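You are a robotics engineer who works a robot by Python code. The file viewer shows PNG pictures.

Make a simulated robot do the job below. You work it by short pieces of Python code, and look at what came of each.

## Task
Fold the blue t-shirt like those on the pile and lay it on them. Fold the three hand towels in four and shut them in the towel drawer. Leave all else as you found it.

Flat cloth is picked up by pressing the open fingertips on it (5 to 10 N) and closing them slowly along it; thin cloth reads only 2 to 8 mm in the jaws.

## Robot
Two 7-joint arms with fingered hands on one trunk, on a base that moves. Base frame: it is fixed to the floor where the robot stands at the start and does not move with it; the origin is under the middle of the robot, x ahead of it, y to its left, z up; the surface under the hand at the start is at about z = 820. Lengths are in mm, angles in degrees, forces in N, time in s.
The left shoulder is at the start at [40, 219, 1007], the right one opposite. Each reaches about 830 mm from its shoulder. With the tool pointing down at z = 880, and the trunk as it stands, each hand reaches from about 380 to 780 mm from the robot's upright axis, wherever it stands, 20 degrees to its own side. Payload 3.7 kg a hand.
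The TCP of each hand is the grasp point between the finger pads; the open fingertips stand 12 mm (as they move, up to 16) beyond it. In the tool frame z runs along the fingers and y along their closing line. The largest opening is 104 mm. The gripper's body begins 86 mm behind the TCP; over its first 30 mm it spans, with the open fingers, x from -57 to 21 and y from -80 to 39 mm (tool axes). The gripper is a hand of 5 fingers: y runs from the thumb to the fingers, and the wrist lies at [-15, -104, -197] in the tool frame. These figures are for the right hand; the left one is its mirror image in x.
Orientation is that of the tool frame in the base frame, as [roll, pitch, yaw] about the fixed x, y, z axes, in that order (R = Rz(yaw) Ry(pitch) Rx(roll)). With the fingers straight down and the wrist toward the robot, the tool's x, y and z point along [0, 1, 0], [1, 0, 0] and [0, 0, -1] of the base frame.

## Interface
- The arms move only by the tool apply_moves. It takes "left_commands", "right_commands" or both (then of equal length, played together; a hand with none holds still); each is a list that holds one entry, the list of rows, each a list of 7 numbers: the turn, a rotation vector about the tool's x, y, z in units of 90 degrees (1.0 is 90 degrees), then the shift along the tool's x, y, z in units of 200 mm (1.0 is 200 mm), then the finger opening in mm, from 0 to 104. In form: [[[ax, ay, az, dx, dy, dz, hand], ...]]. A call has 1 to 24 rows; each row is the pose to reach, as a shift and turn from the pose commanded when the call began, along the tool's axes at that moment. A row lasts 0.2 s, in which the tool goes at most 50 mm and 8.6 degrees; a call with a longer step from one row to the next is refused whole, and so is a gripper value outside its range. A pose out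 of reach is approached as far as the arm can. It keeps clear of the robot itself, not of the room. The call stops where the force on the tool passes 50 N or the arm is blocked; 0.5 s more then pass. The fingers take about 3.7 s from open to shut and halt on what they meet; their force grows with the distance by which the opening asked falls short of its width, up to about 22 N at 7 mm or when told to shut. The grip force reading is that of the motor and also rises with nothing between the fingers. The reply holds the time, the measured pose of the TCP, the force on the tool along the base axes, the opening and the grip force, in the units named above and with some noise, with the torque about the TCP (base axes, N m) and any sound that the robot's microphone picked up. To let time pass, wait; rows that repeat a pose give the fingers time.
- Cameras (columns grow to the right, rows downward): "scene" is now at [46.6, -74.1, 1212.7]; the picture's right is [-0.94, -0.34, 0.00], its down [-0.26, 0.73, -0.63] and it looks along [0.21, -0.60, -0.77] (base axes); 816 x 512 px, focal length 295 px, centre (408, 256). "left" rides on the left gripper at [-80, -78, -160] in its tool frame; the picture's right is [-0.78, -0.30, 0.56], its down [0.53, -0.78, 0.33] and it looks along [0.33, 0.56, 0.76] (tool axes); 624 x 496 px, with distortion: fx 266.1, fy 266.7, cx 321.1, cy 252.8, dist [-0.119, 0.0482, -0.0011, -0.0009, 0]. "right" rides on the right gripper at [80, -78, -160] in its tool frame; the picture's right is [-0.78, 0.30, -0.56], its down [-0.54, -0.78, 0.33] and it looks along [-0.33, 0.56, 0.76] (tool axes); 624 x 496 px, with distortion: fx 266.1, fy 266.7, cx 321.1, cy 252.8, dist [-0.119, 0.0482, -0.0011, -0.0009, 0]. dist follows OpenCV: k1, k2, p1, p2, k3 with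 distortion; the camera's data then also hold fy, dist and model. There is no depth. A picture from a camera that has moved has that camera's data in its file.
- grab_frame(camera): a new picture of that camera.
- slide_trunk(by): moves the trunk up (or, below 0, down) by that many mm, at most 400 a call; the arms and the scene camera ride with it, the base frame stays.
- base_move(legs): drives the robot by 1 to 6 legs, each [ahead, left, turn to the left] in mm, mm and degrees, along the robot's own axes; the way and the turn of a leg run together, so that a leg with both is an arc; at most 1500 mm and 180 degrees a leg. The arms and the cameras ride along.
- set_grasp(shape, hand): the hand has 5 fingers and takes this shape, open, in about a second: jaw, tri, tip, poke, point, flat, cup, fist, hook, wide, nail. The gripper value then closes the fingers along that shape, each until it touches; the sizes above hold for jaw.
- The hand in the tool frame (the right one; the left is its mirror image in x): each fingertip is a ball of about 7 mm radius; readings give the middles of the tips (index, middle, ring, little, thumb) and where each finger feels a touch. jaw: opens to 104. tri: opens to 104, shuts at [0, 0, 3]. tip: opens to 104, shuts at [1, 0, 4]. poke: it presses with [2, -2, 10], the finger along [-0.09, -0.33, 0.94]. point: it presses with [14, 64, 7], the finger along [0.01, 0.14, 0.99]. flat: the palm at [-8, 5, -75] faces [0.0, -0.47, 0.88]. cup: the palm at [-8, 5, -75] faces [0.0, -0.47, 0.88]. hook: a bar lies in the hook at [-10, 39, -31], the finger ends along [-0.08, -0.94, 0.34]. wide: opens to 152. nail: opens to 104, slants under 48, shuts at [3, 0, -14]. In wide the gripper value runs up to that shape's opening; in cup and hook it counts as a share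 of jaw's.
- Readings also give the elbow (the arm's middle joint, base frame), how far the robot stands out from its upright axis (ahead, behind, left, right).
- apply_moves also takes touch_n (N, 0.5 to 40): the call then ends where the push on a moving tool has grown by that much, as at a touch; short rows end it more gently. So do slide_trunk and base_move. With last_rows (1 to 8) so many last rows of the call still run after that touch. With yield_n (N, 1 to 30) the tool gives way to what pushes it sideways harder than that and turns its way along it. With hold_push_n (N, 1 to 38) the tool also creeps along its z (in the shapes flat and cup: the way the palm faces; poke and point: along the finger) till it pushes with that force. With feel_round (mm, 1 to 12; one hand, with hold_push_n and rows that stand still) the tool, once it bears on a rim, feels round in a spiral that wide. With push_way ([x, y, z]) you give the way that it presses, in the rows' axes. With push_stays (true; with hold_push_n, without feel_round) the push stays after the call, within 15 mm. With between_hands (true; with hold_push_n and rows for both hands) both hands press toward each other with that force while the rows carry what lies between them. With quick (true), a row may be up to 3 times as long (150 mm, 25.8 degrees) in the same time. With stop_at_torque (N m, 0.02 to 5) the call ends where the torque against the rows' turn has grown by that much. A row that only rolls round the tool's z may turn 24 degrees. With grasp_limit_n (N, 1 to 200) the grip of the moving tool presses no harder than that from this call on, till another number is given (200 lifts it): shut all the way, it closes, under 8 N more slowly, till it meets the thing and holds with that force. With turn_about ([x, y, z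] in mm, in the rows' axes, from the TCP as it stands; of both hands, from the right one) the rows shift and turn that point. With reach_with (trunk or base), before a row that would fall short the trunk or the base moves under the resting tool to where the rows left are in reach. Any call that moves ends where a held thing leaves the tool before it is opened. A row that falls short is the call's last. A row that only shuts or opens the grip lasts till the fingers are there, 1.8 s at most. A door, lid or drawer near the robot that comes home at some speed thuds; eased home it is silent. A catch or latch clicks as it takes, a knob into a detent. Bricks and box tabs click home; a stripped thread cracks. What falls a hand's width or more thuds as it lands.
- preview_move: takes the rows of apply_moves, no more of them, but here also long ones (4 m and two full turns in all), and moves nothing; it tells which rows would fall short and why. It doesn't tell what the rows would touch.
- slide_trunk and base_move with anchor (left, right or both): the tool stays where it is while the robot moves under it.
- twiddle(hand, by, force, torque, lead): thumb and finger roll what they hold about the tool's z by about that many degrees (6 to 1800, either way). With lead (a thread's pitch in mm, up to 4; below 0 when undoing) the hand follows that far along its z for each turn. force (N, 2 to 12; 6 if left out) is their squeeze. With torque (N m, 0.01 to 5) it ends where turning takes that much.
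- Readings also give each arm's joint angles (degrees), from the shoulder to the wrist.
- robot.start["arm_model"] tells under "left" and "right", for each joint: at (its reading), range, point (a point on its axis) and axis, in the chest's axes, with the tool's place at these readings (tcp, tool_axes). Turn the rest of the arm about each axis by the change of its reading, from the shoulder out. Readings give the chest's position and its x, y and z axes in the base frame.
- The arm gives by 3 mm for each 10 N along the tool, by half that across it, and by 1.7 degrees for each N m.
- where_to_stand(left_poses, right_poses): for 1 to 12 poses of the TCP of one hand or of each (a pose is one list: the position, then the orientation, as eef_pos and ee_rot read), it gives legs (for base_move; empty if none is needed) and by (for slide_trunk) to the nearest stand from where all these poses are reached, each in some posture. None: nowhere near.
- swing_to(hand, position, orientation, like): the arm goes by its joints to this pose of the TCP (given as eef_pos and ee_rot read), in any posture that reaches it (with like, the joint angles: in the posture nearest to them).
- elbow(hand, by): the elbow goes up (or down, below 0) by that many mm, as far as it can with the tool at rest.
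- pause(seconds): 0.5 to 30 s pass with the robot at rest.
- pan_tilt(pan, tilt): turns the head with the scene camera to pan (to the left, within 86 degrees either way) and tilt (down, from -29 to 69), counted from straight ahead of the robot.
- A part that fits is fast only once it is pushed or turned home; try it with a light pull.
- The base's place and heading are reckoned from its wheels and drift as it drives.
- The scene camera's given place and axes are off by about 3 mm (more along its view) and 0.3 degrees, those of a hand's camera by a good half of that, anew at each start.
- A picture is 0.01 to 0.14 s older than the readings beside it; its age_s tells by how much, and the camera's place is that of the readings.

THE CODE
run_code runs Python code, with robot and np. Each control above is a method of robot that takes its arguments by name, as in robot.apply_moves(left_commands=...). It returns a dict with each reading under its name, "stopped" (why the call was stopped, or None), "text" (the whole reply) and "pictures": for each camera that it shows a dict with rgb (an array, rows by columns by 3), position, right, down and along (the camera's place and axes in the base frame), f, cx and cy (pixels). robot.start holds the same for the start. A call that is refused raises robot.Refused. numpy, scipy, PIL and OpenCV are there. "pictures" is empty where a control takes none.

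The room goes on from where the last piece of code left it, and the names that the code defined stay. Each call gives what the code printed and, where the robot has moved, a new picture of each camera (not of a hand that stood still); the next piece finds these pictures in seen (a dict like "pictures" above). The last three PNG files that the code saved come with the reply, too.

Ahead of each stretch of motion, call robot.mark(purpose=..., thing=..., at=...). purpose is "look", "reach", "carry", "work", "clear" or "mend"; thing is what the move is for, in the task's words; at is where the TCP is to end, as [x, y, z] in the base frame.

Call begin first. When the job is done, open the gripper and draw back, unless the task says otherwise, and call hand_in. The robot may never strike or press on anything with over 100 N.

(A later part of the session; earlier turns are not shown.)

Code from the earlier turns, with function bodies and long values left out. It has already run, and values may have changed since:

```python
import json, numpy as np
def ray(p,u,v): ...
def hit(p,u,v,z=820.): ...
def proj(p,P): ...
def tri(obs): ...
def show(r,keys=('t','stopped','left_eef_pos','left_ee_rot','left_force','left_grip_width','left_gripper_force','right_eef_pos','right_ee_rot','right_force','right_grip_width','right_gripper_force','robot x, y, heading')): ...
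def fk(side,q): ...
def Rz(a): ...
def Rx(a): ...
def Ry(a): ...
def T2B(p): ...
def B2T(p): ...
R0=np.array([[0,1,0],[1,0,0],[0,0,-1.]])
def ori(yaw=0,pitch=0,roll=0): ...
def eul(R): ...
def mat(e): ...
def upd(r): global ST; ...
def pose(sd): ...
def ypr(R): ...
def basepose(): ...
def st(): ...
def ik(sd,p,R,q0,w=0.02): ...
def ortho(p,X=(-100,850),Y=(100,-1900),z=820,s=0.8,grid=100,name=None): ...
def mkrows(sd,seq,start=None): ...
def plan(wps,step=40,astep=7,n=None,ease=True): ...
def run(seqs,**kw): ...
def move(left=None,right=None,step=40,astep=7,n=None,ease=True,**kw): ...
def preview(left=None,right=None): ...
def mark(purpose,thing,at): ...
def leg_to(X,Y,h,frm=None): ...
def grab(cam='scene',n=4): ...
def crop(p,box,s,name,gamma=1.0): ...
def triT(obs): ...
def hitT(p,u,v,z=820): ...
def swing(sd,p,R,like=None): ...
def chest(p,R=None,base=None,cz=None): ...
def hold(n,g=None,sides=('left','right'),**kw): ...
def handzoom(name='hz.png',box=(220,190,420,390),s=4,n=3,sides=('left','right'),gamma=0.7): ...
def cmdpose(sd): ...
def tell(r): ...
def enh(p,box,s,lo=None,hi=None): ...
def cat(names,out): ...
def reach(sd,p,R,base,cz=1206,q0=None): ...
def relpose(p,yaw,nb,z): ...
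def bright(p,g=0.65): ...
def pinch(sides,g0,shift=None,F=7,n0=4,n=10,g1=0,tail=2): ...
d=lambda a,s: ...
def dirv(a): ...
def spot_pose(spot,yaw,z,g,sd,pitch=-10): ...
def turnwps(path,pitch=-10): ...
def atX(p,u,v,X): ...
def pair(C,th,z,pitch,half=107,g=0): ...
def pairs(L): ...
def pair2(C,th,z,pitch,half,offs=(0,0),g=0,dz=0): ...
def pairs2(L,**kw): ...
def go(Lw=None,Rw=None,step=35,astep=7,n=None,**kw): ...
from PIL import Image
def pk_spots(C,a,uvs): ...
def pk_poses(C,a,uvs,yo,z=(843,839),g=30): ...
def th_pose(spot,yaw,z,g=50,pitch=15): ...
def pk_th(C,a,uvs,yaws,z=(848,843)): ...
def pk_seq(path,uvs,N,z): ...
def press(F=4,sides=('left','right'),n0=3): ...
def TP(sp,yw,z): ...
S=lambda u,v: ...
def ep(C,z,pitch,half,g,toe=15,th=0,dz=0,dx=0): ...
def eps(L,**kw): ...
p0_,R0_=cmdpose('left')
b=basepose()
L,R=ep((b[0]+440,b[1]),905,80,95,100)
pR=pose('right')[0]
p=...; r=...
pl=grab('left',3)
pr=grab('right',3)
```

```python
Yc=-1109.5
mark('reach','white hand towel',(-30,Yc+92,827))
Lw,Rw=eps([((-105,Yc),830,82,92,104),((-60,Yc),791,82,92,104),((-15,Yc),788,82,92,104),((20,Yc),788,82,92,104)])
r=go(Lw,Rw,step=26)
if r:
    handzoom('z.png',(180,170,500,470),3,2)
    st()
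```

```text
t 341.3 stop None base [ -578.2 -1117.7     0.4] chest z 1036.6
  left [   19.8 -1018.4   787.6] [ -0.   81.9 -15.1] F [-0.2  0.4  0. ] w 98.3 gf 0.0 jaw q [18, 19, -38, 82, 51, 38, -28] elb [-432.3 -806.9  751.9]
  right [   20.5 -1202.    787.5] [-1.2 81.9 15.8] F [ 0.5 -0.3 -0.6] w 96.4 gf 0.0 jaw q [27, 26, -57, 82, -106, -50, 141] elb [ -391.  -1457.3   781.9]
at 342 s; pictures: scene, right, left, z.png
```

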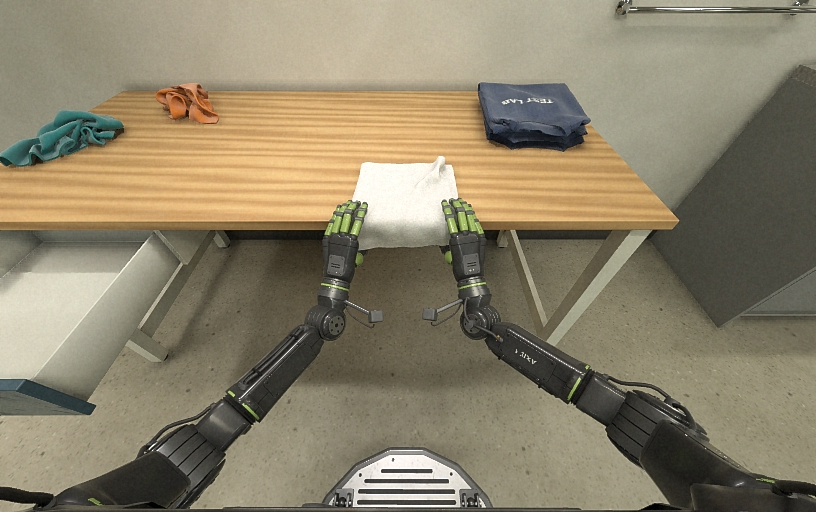

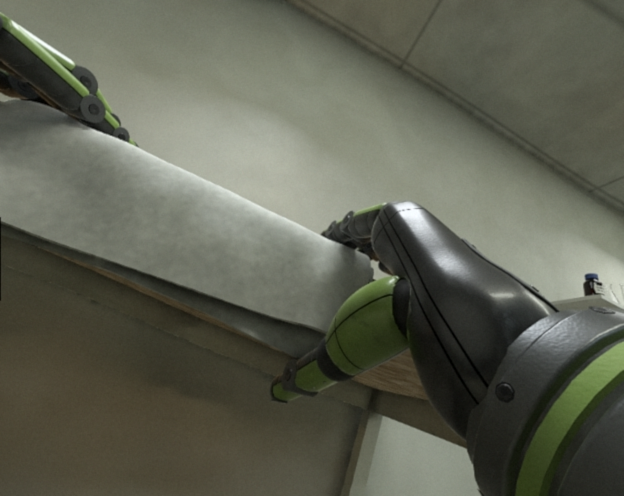

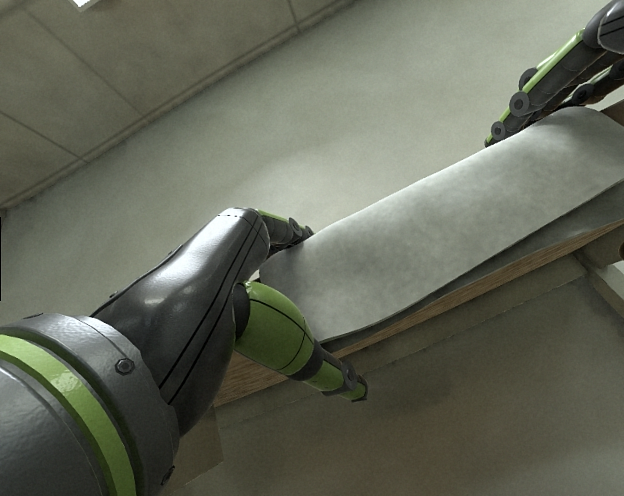

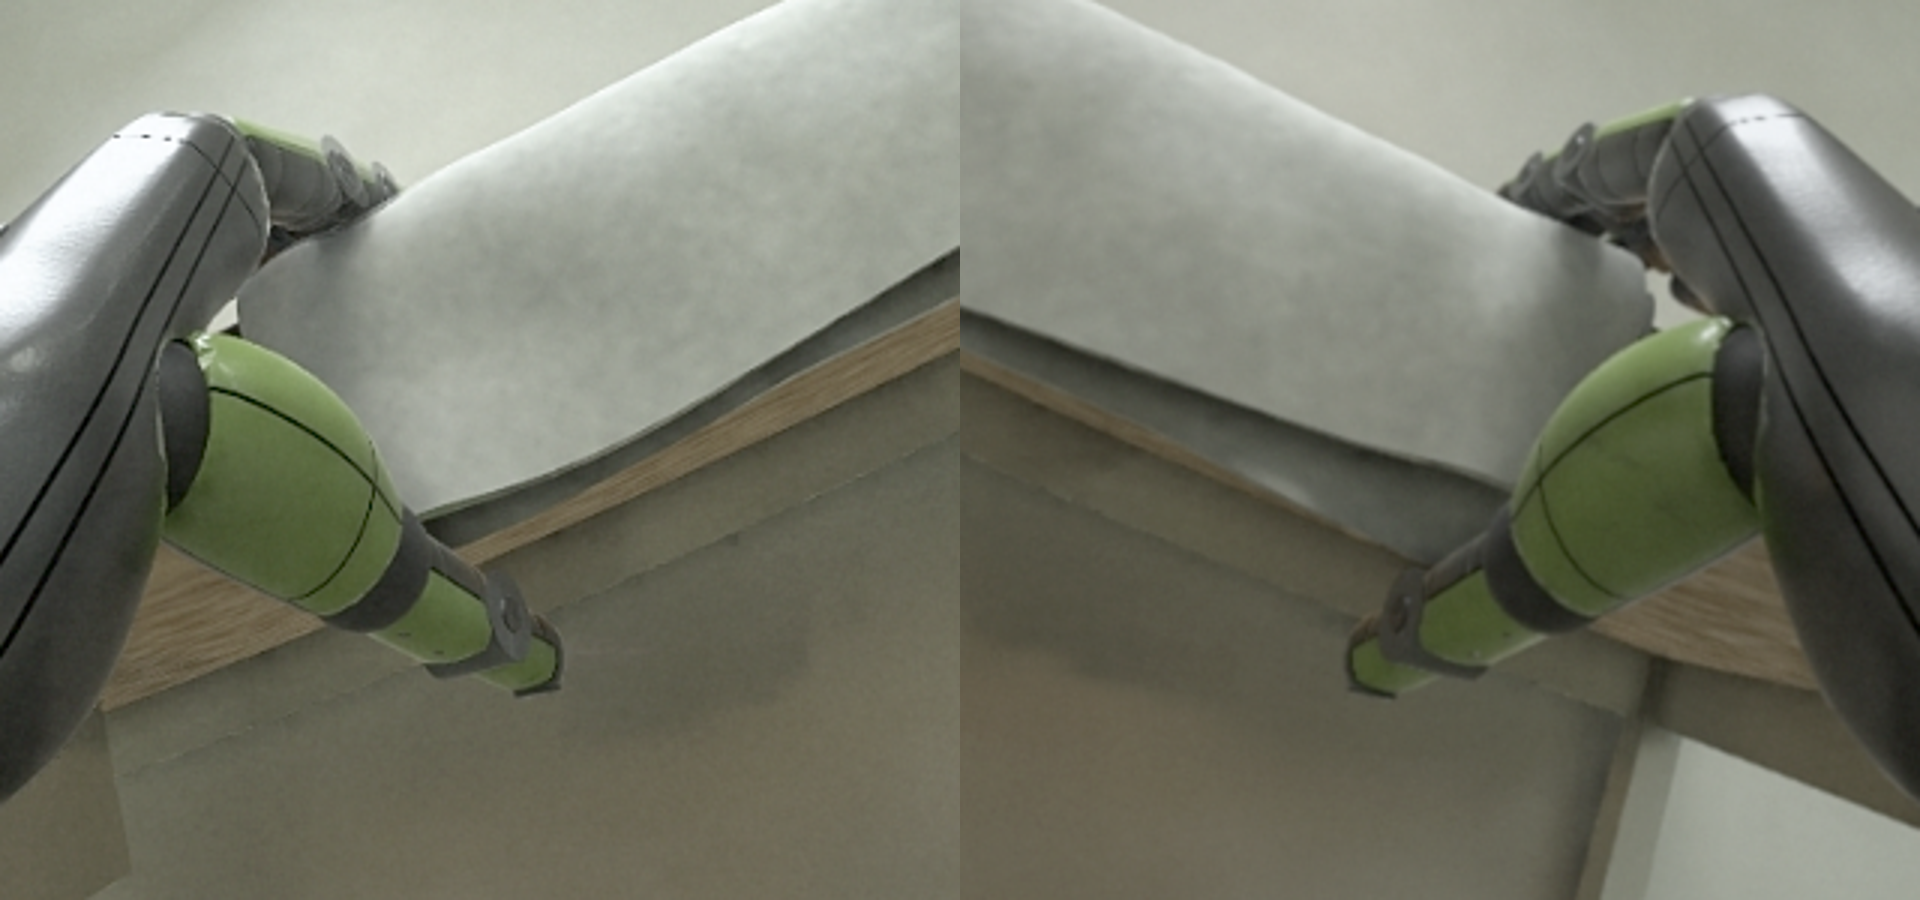

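```python
Lw,Rw=eps([((21,Yc),797,82,92,76),((16,Yc),812,82,92,62),((0,Yc),818,82,92,56)])
r=go(Lw,Rw,n=9)
if r:
    handzoom('z.png',(180,170,500,470),3,2)
    st()
```

```text
t 346.4 stop None base [ -578.2 -1117.7     0.4] chest z 1036.6
  left [   -0.1 -1017.9   817.3] [  0.1  81.9 -15.1] F [-0.2  0.4 -0.8] w 57.7 gf 0.1 jaw q [13, 19, -33, 92, 54, 31, -34] elb [-454.2 -804.8  744.8]
  right [   -0.4 -1202.5   818. ] [-1.1 81.8 16.3] F [ 0.7 -0.2 -0.9] w 56.1 gf 0.1 jaw q [25, 29, -54, 92, -102, -47, 133] elb [ -405.5 -1473.6   782. ]
at 346 s; pictures: scene, right, left, z.png
```

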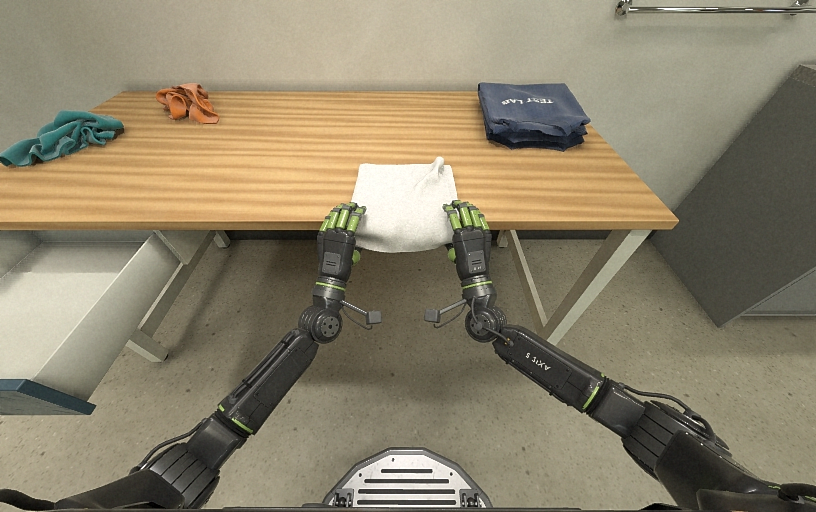

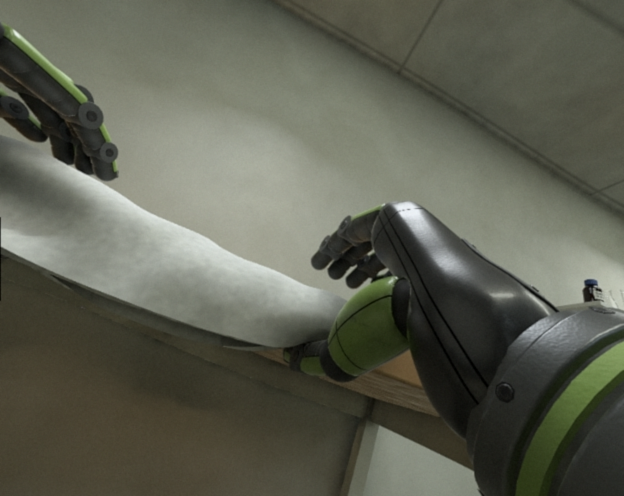

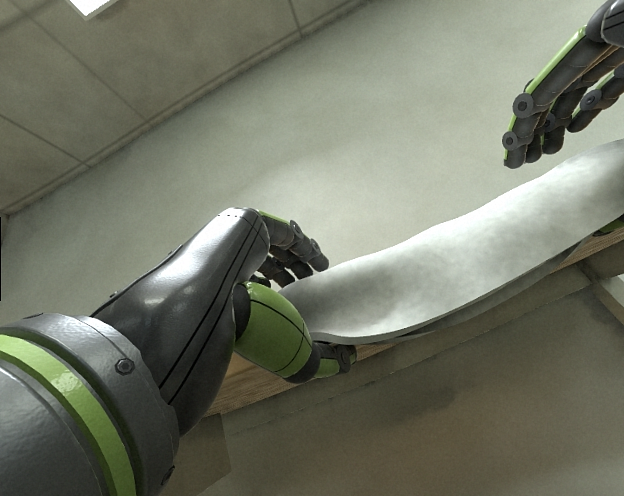

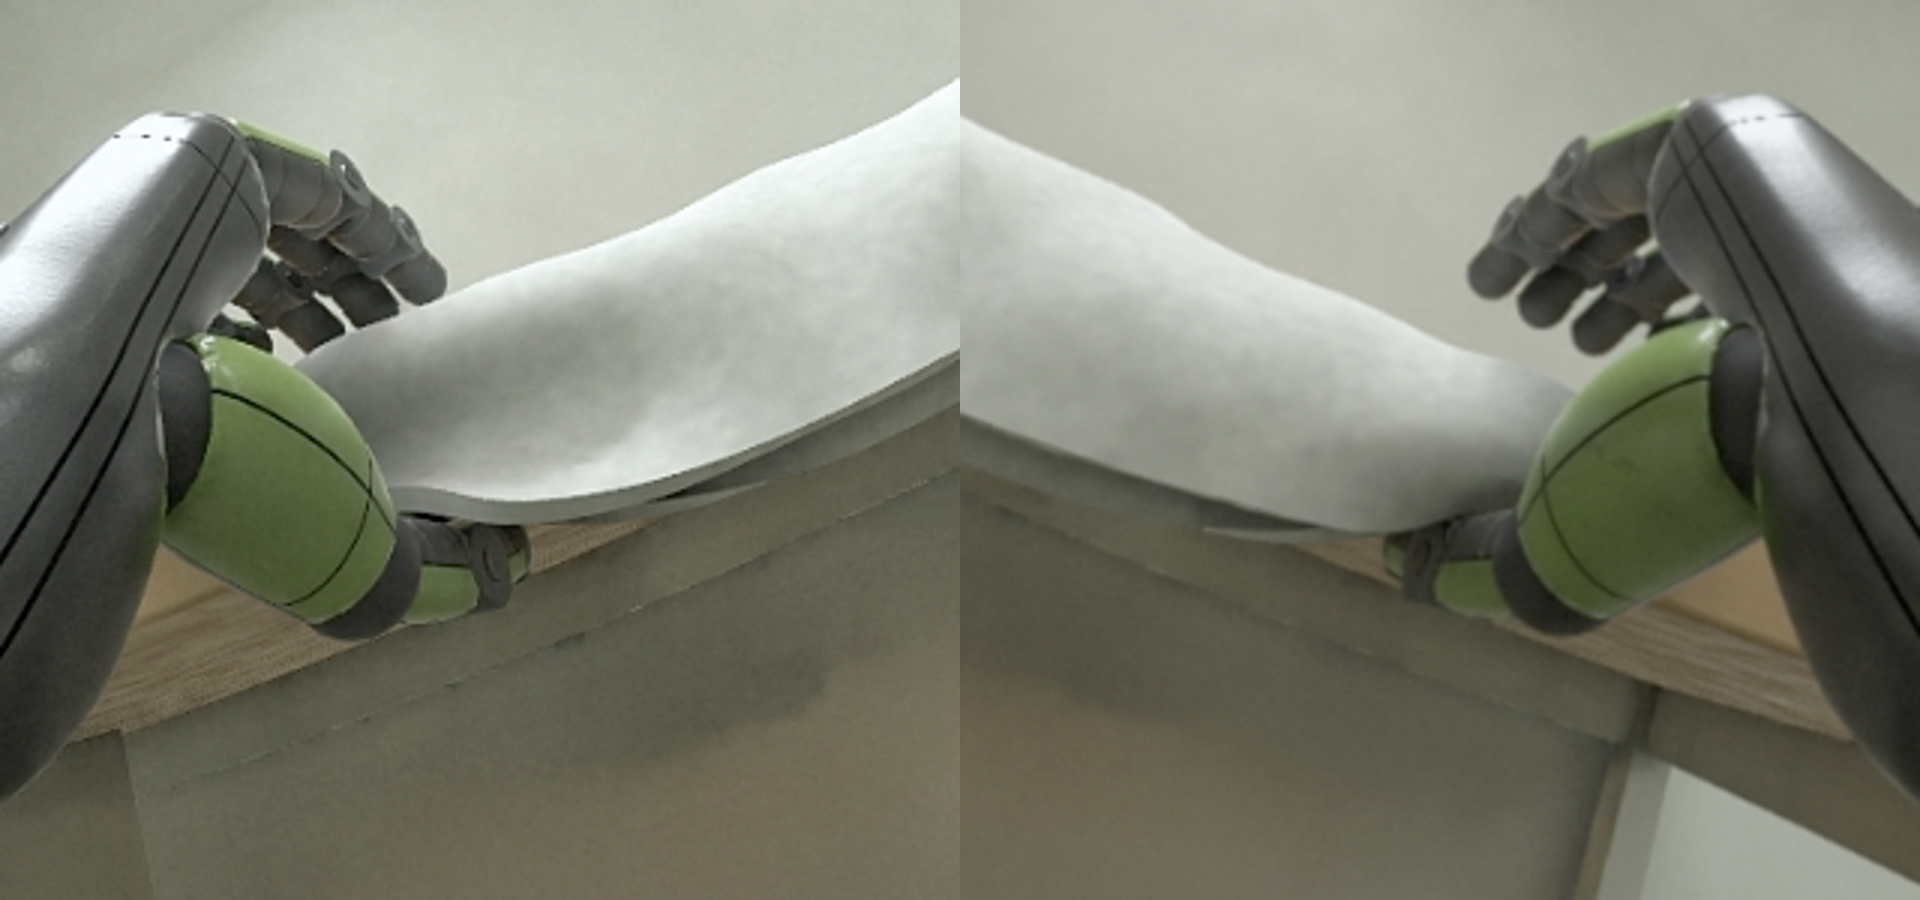

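```python
Lw,Rw=eps([((-18,Yc),821,82,92,52),((-28,Yc),826,82,92,36),((-31,Yc),827,82,92,22)])
r=go(Lw,Rw,n=7)
if r:
    handzoom('z.png',(200,190,480,430),3.4,2)
    p=grab('scene',3); crop(p,(310,150,510,290),7,'s.png')
    st()
```

```text
t 348.3 stop None base [ -578.2 -1117.7     0.4] chest z 1036.6
  left [  -31.3 -1017.1   827. ] [  0.2  81.9 -15.1] F [-0.2  0.5 -0.5] w 25.7 gf 8.9 jaw q [7, 19, -30, 100, 55, 29, -38] elb [-483.6 -802.7  738.8]
  right [  -31.7 -1201.3   827.1] [ 2.4 82.3 12.8] F [ 0.7 -0.2 -0.4] w 24.2 gf 8.1 jaw q [21, 31, -54, 100, -100, -47, 128] elb [ -425.1 -1486.    780.1]
at 350 s; pictures: scene, right, left, z.png, s.png
```

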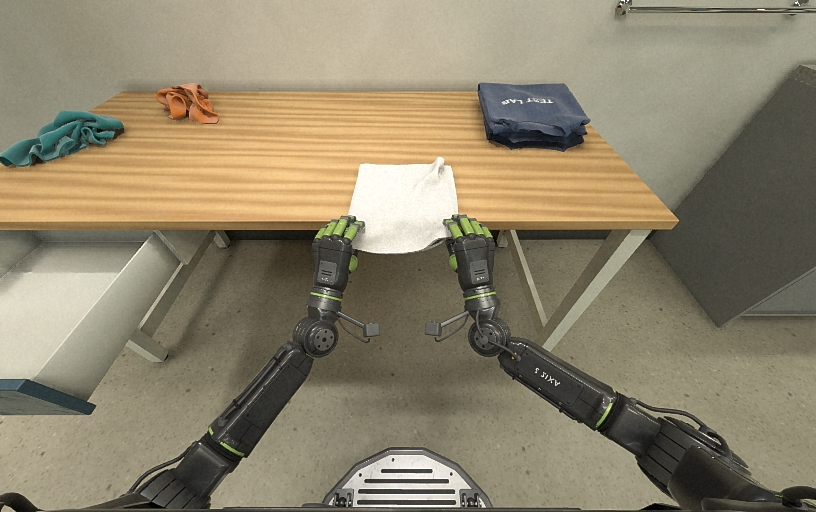

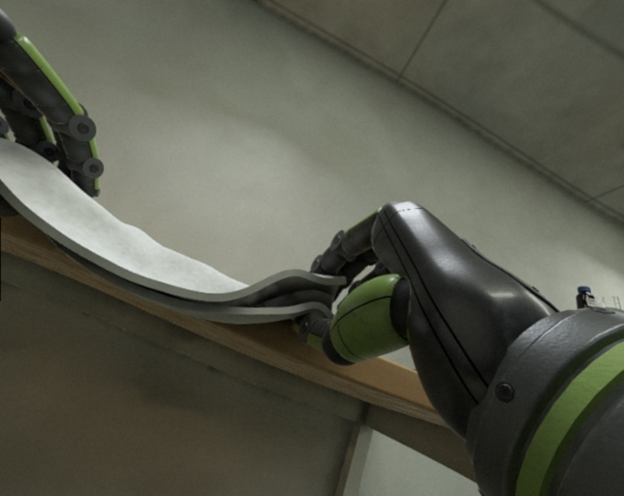

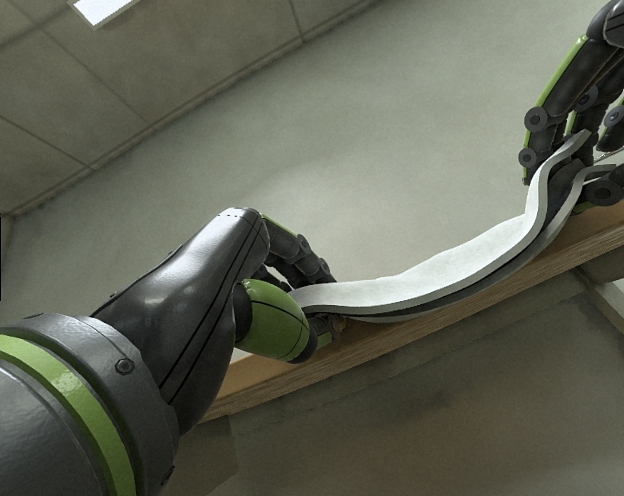

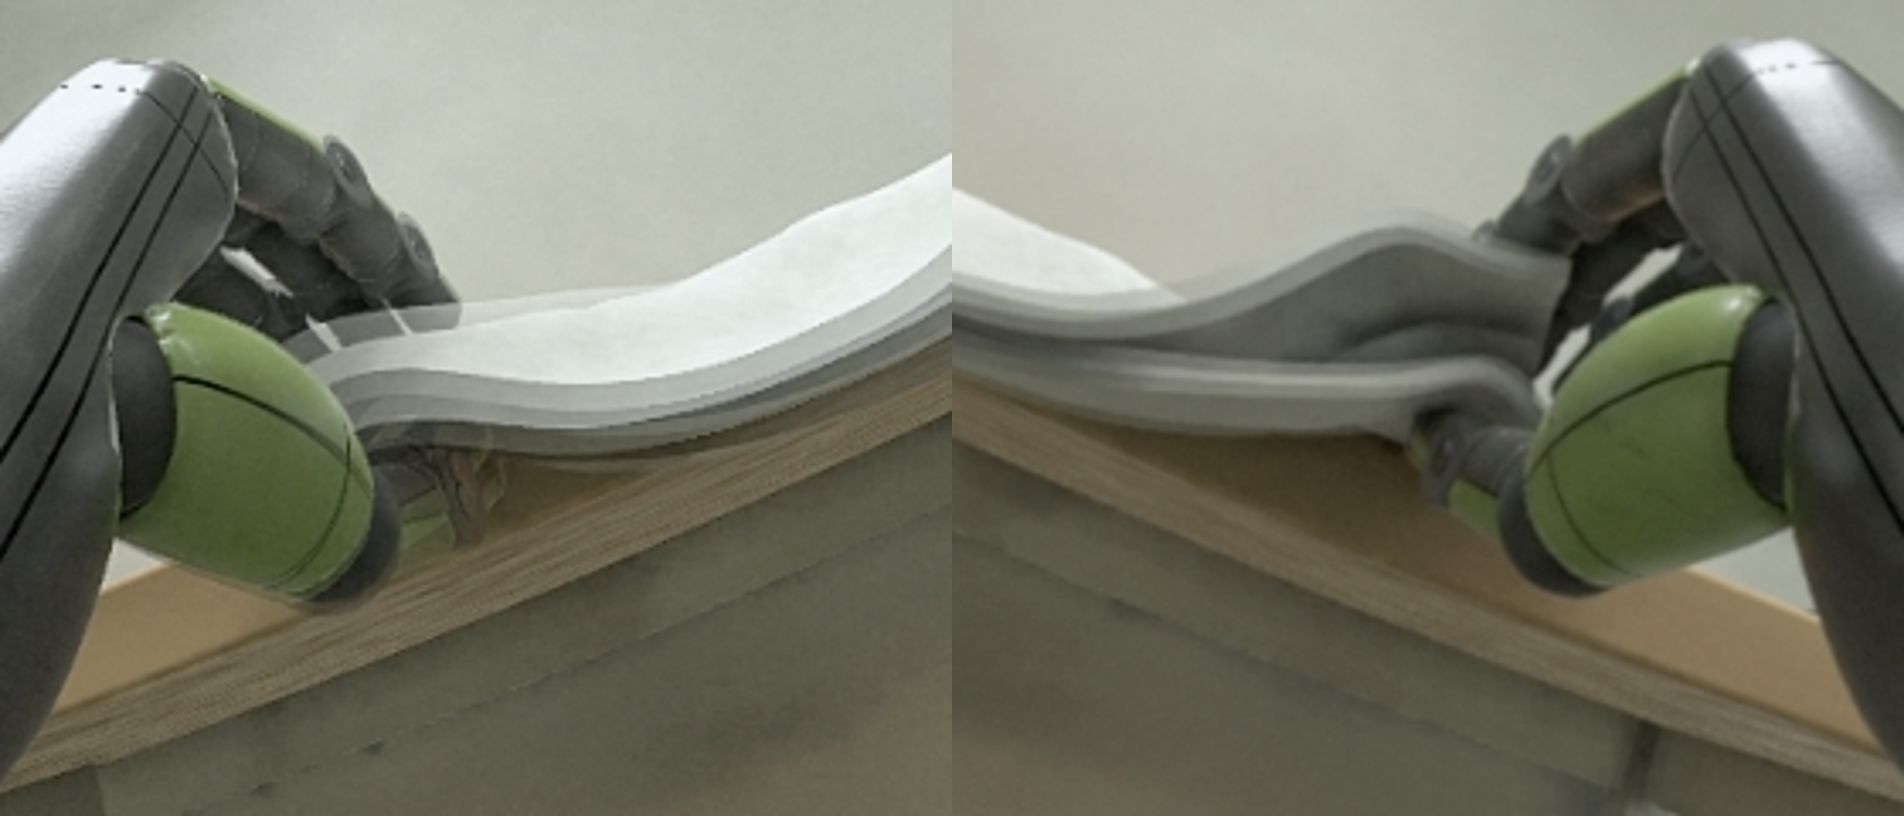

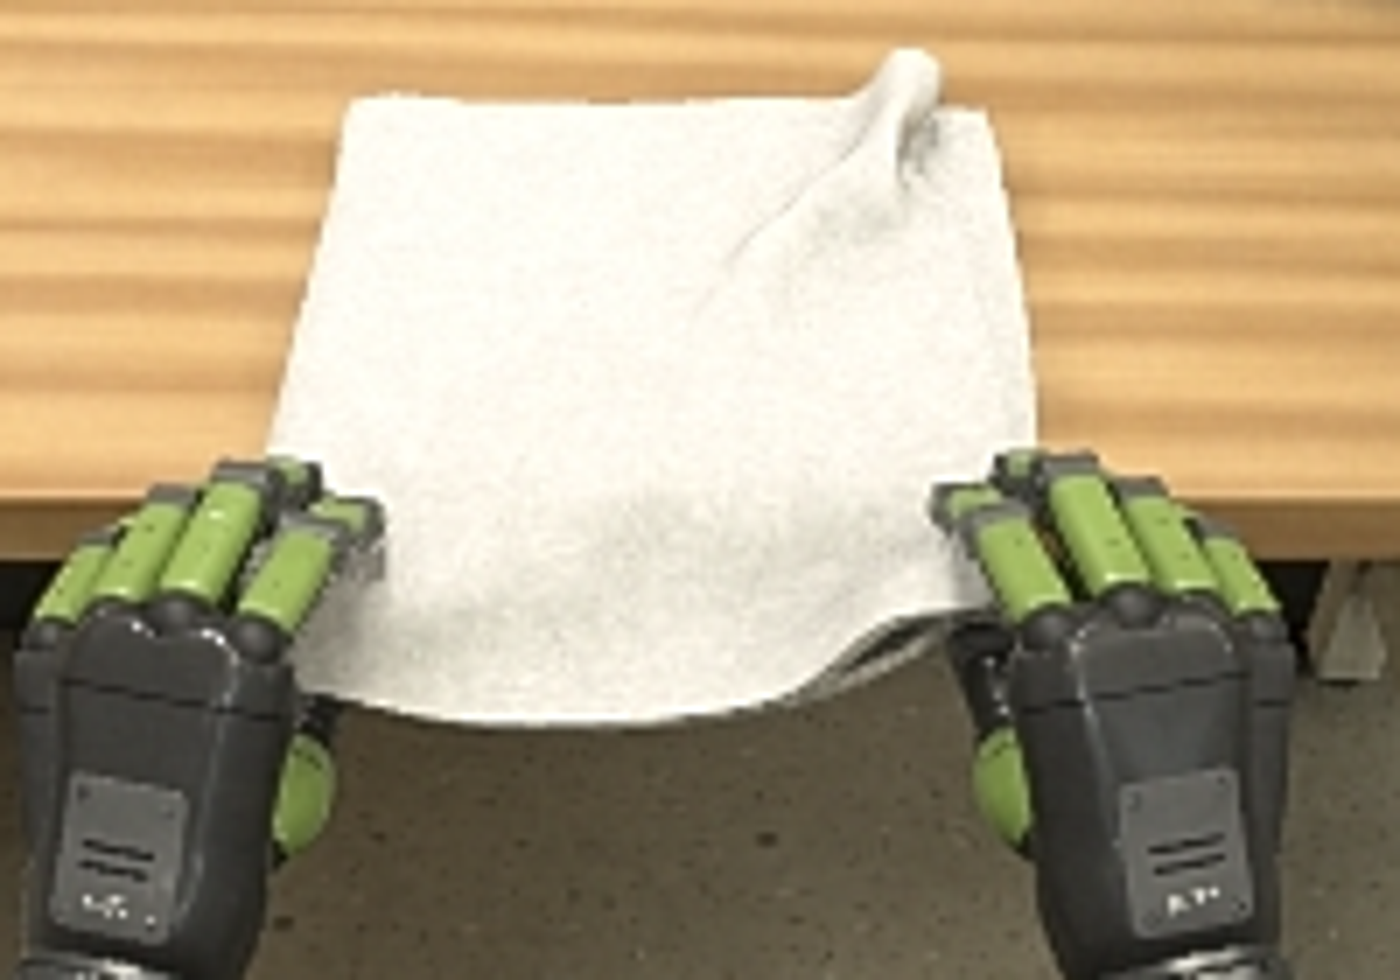

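```python
r=hold(1,g=[0]); st()
mark('carry','white hand towel',(10,Yc+93,1115))
Lw,Rw=eps([((-16,Yc),870,78,92.5,0),((5,Yc),950,70,93,0),((10,Yc),1040,60,93.5,0)])
r=go(Lw,Rw,step=32)
if r:
    r=upd(robot.slide_trunk(by=80)); tell(r); st()
    p=grab('scene',3); crop(p,(280,60,540,330),5,'s.png')
```

```text
t 350.5 stop None base [ -578.2 -1117.7     0.4] chest z 1036.6
  left [  -31.1 -1017.2   827.1] [  0.1  81.9 -15.1] F [-0.2  0.5 -0.5] w 10.5 gf 21.8 jaw q [7, 19, -31, 100, 55, 29, -38] elb [-483.6 -802.7  738.8]
  right [  -31.4 -1201.2   827.2] [ 2.4 82.3 12.8] F [ 0.7 -0.1 -0.5] w 6.5 gf 22.2 jaw q [21, 31, -54, 100, -101, -47, 128] elb [ -425.1 -1486.    780.1]
t 355.8 stop None base [ -578.1 -1117.7     0.4] chest z 1116.1
  left [   10.2 -1016.4  1119.2] [  0.2  60.3 -14.8] F [-0.   0.5 -0.8] w 5.9 gf 21.9 jaw q [38, 12, -20, 121, 0, -56, 30] elb [-331.9 -834.8  883.8]
  right [   11.  -1203.1  1118.2] [-0.1 59.8 15.1] F [ 0.5 -0.3 -0.7] w 3.1 gf 22.3 jaw q [56, 35, -48, 120, -6, -60, 67] elb [ -304.3 -1504.5   980. ]
at 356 s; pictures: scene, right, left, s.png
```

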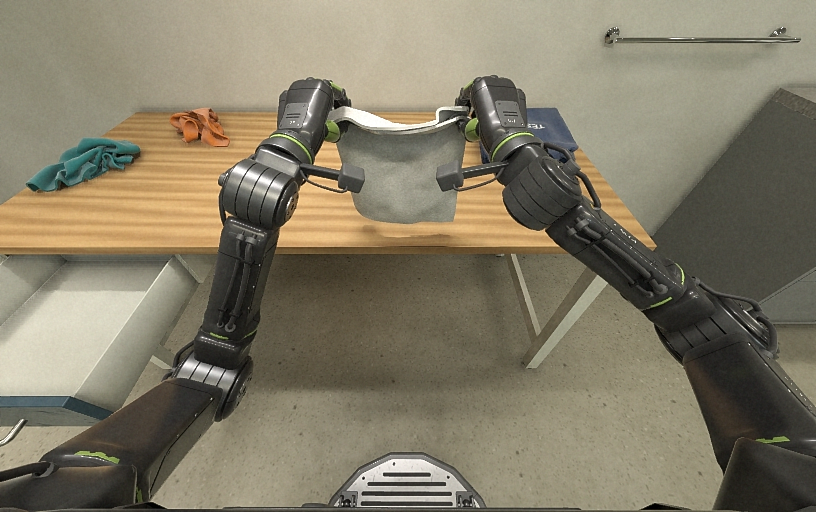

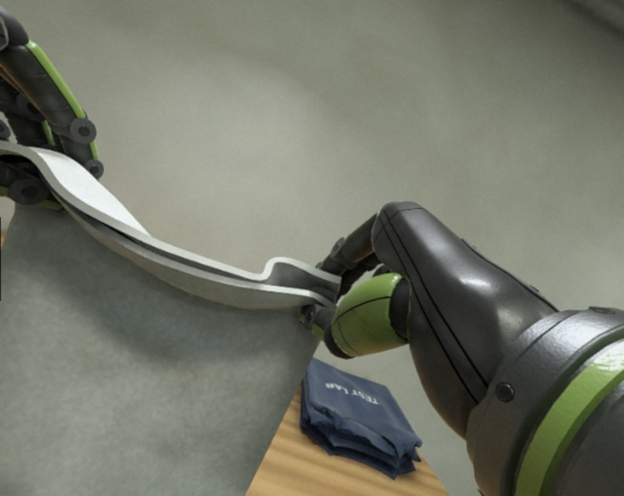

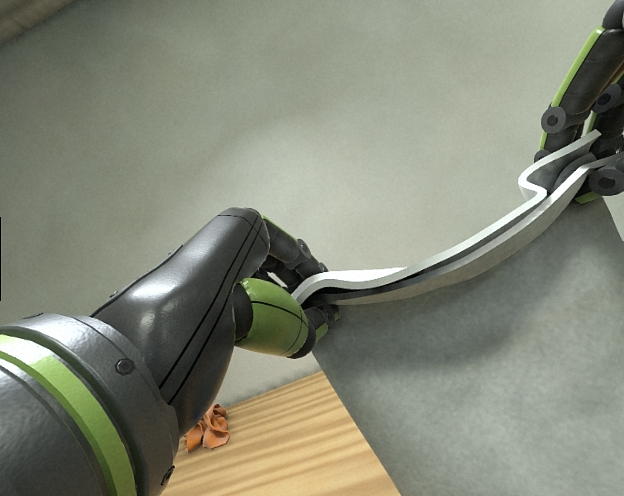

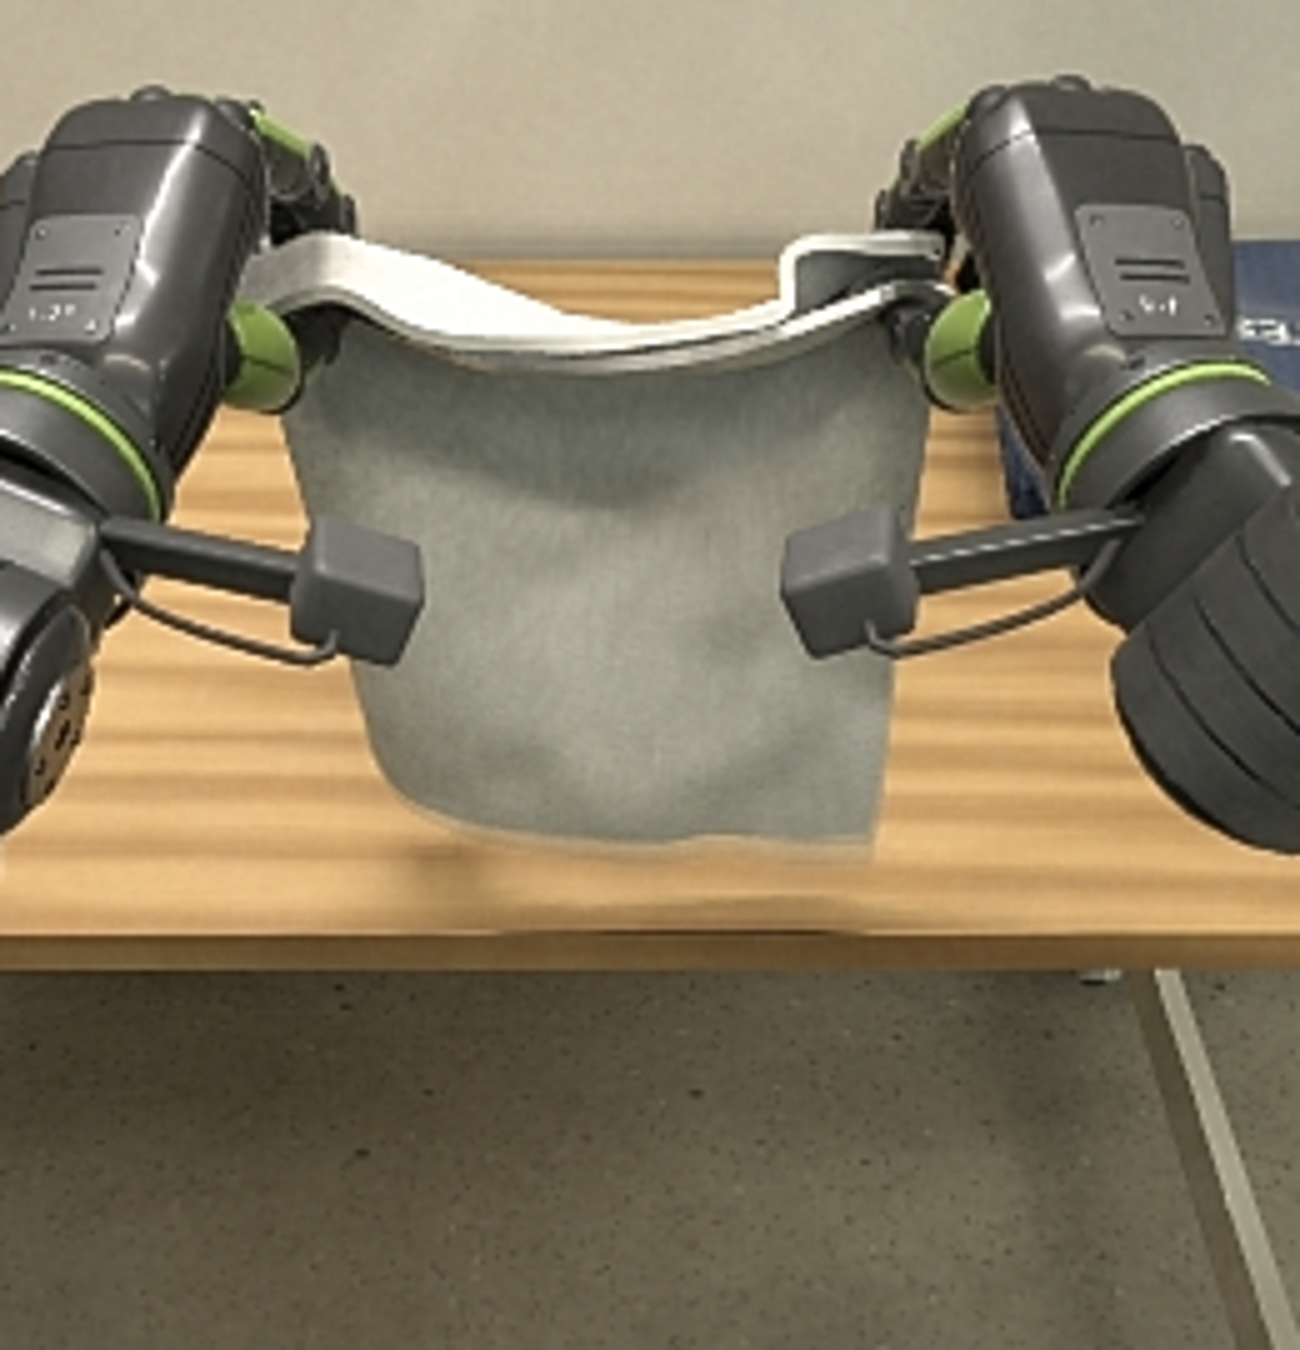

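```python
mark('carry','white hand towel',(-102,-215,1119))
r=upd(robot.base_move(legs=[leg_to(-690,-315,0)])); tell(r); st()
r=upd(robot.pan_tilt(pan=0,tilt=54))
p=grab('scene',3); Image.fromarray(p['rgb']).resize((1632,1024),Image.BICUBIC).save('s.png')
ortho(p,X=(-420,150),Y=(0,-620),z=789,s=1.5,grid=50,name='o.png')
```

```text
t 361.2 stop None base [-691.7 -332.9    0.3] chest z 1116.3
  left [ -99.7 -232.2 1120. ] [  0.2  60.3 -14.8] F [-0.3  0.5 -1.1] w 5.3 gf 21.8 jaw q [38, 12, -20, 121, 0, -56, 30] elb [-441.8  -50.8  884.1]
  right [ -99.  -418.7 1119.2] [-0.  59.9 15.1] F [ 0.2 -0.2 -0.9] w 3.1 gf 22.3 jaw q [57, 35, -48, 121, -6, -60, 67] elb [-413.  -719.1  980. ]
at 362 s; pictures: scene, right, left, s.png, o.png
```

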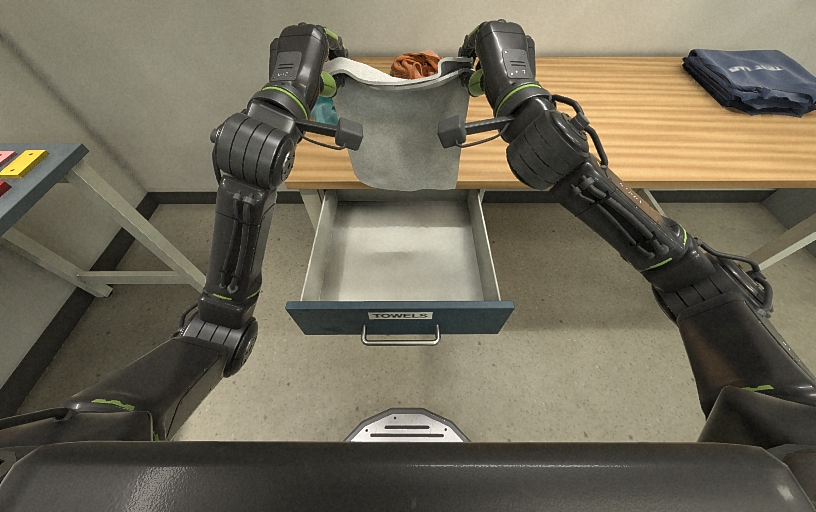

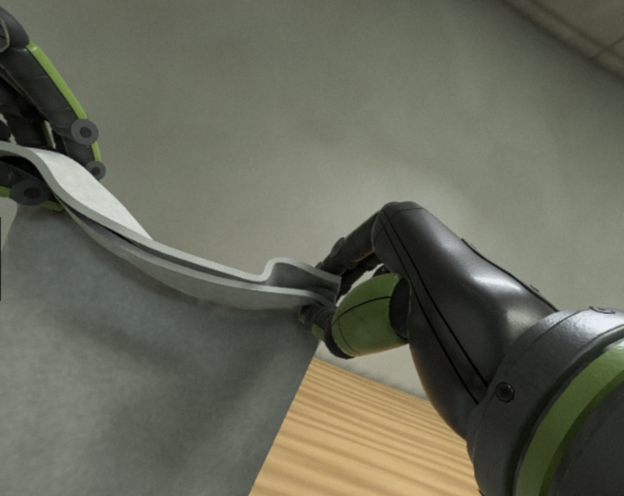

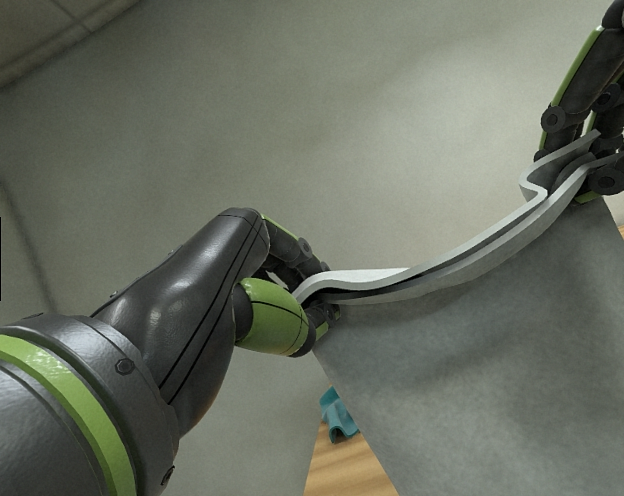

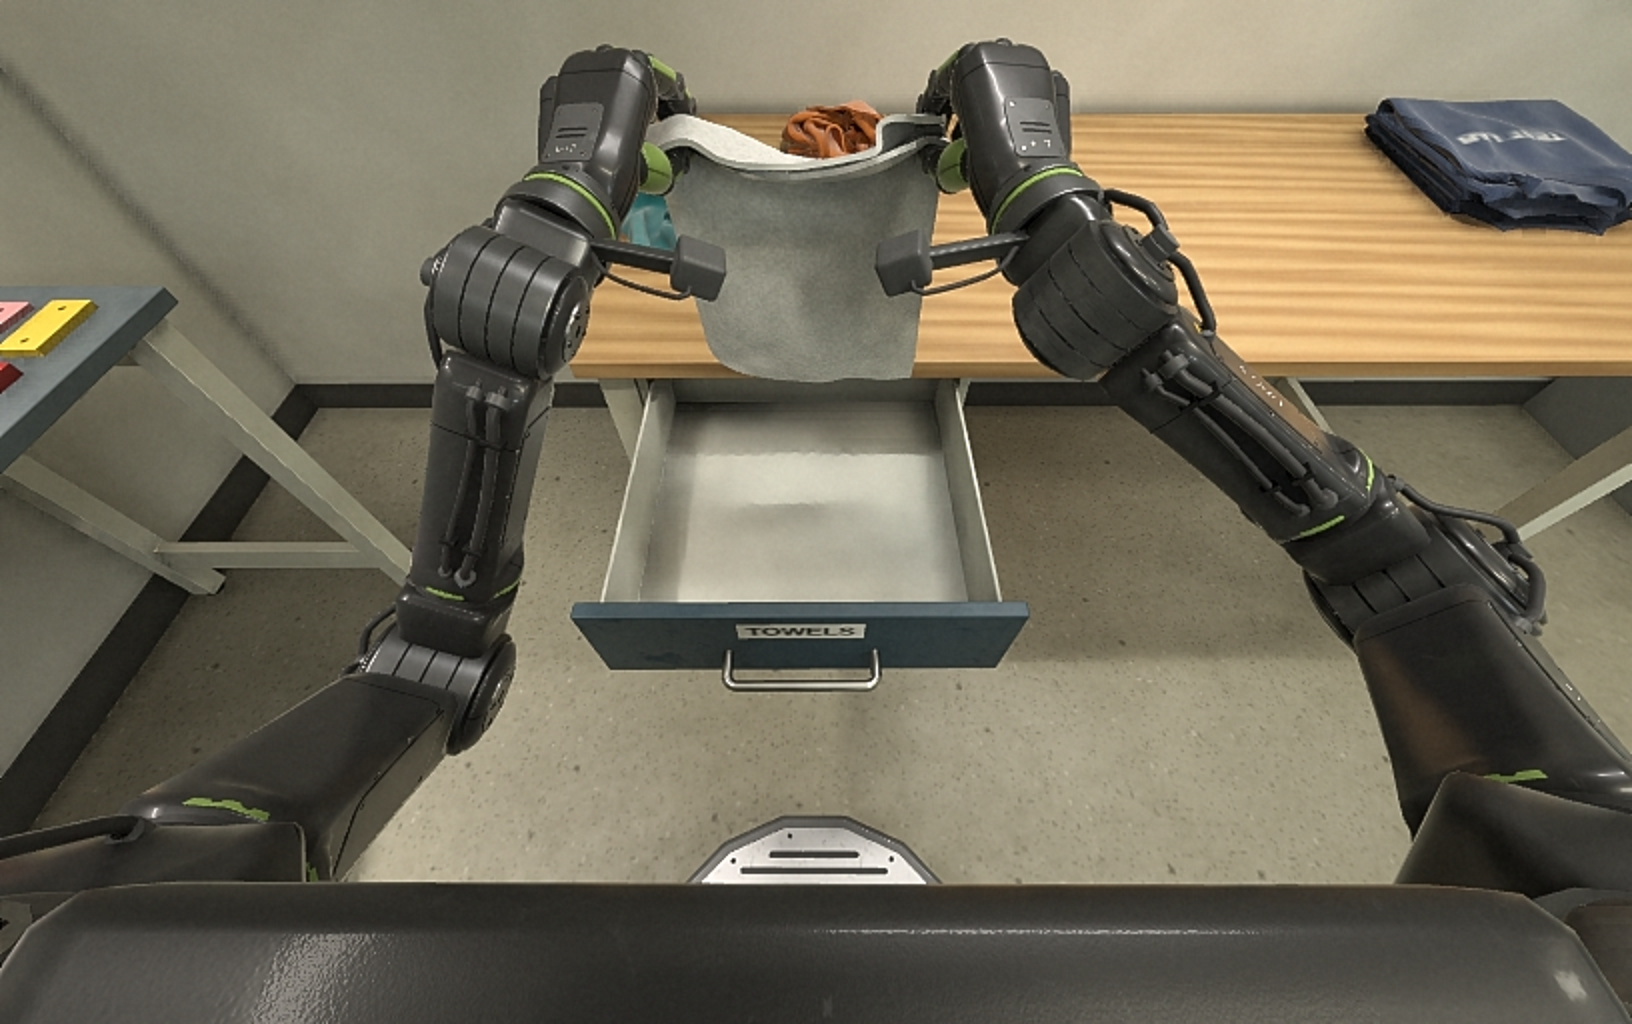

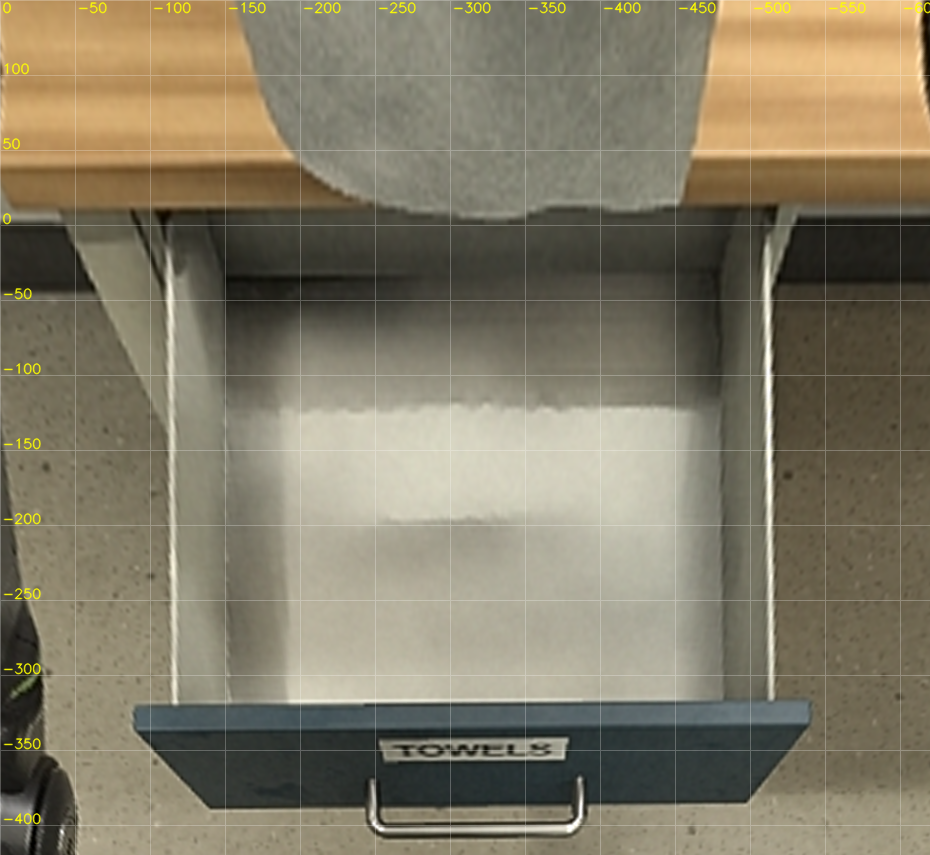

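```python
Yc=-322
mark('carry','white hand towel',(-205,Yc+93,950))
r=upd(robot.elbow(hand='left',by=90)); tell(r)
Lw,Rw=eps([((-150,Yc-2),1070,54,94,0),((-195,Yc),1000,46,94,0),((-205,Yc),955,42,94,0)])
r=go(Lw,Rw,step=26)
if r:
    st()
    p=grab('scene',2); crop(p,(270,100,540,340),5,'s.png')
```

```text
t 366.7 stop None base [-691.7 -332.9    0.3] chest z 1116.4
  left [-205.  -228.9  955.8] [  0.   42.2 -15.2] F [-0.3  0.3 -1.1] w 5.3 gf 22.0 jaw q [32, 42, -49, 137, -10, -67, 71] elb [-509.6   91.   917.1]
  right [-205.1 -415.9  955.1] [ 0.  42.  15.1] F [ 0.1 -0.  -0.6] w 2.8 gf 22.1 jaw q [36, 40, -54, 137, -12, -71, 73] elb [-488.4 -744.6  919.1]
at 367 s; pictures: scene, right, left, s.png
```

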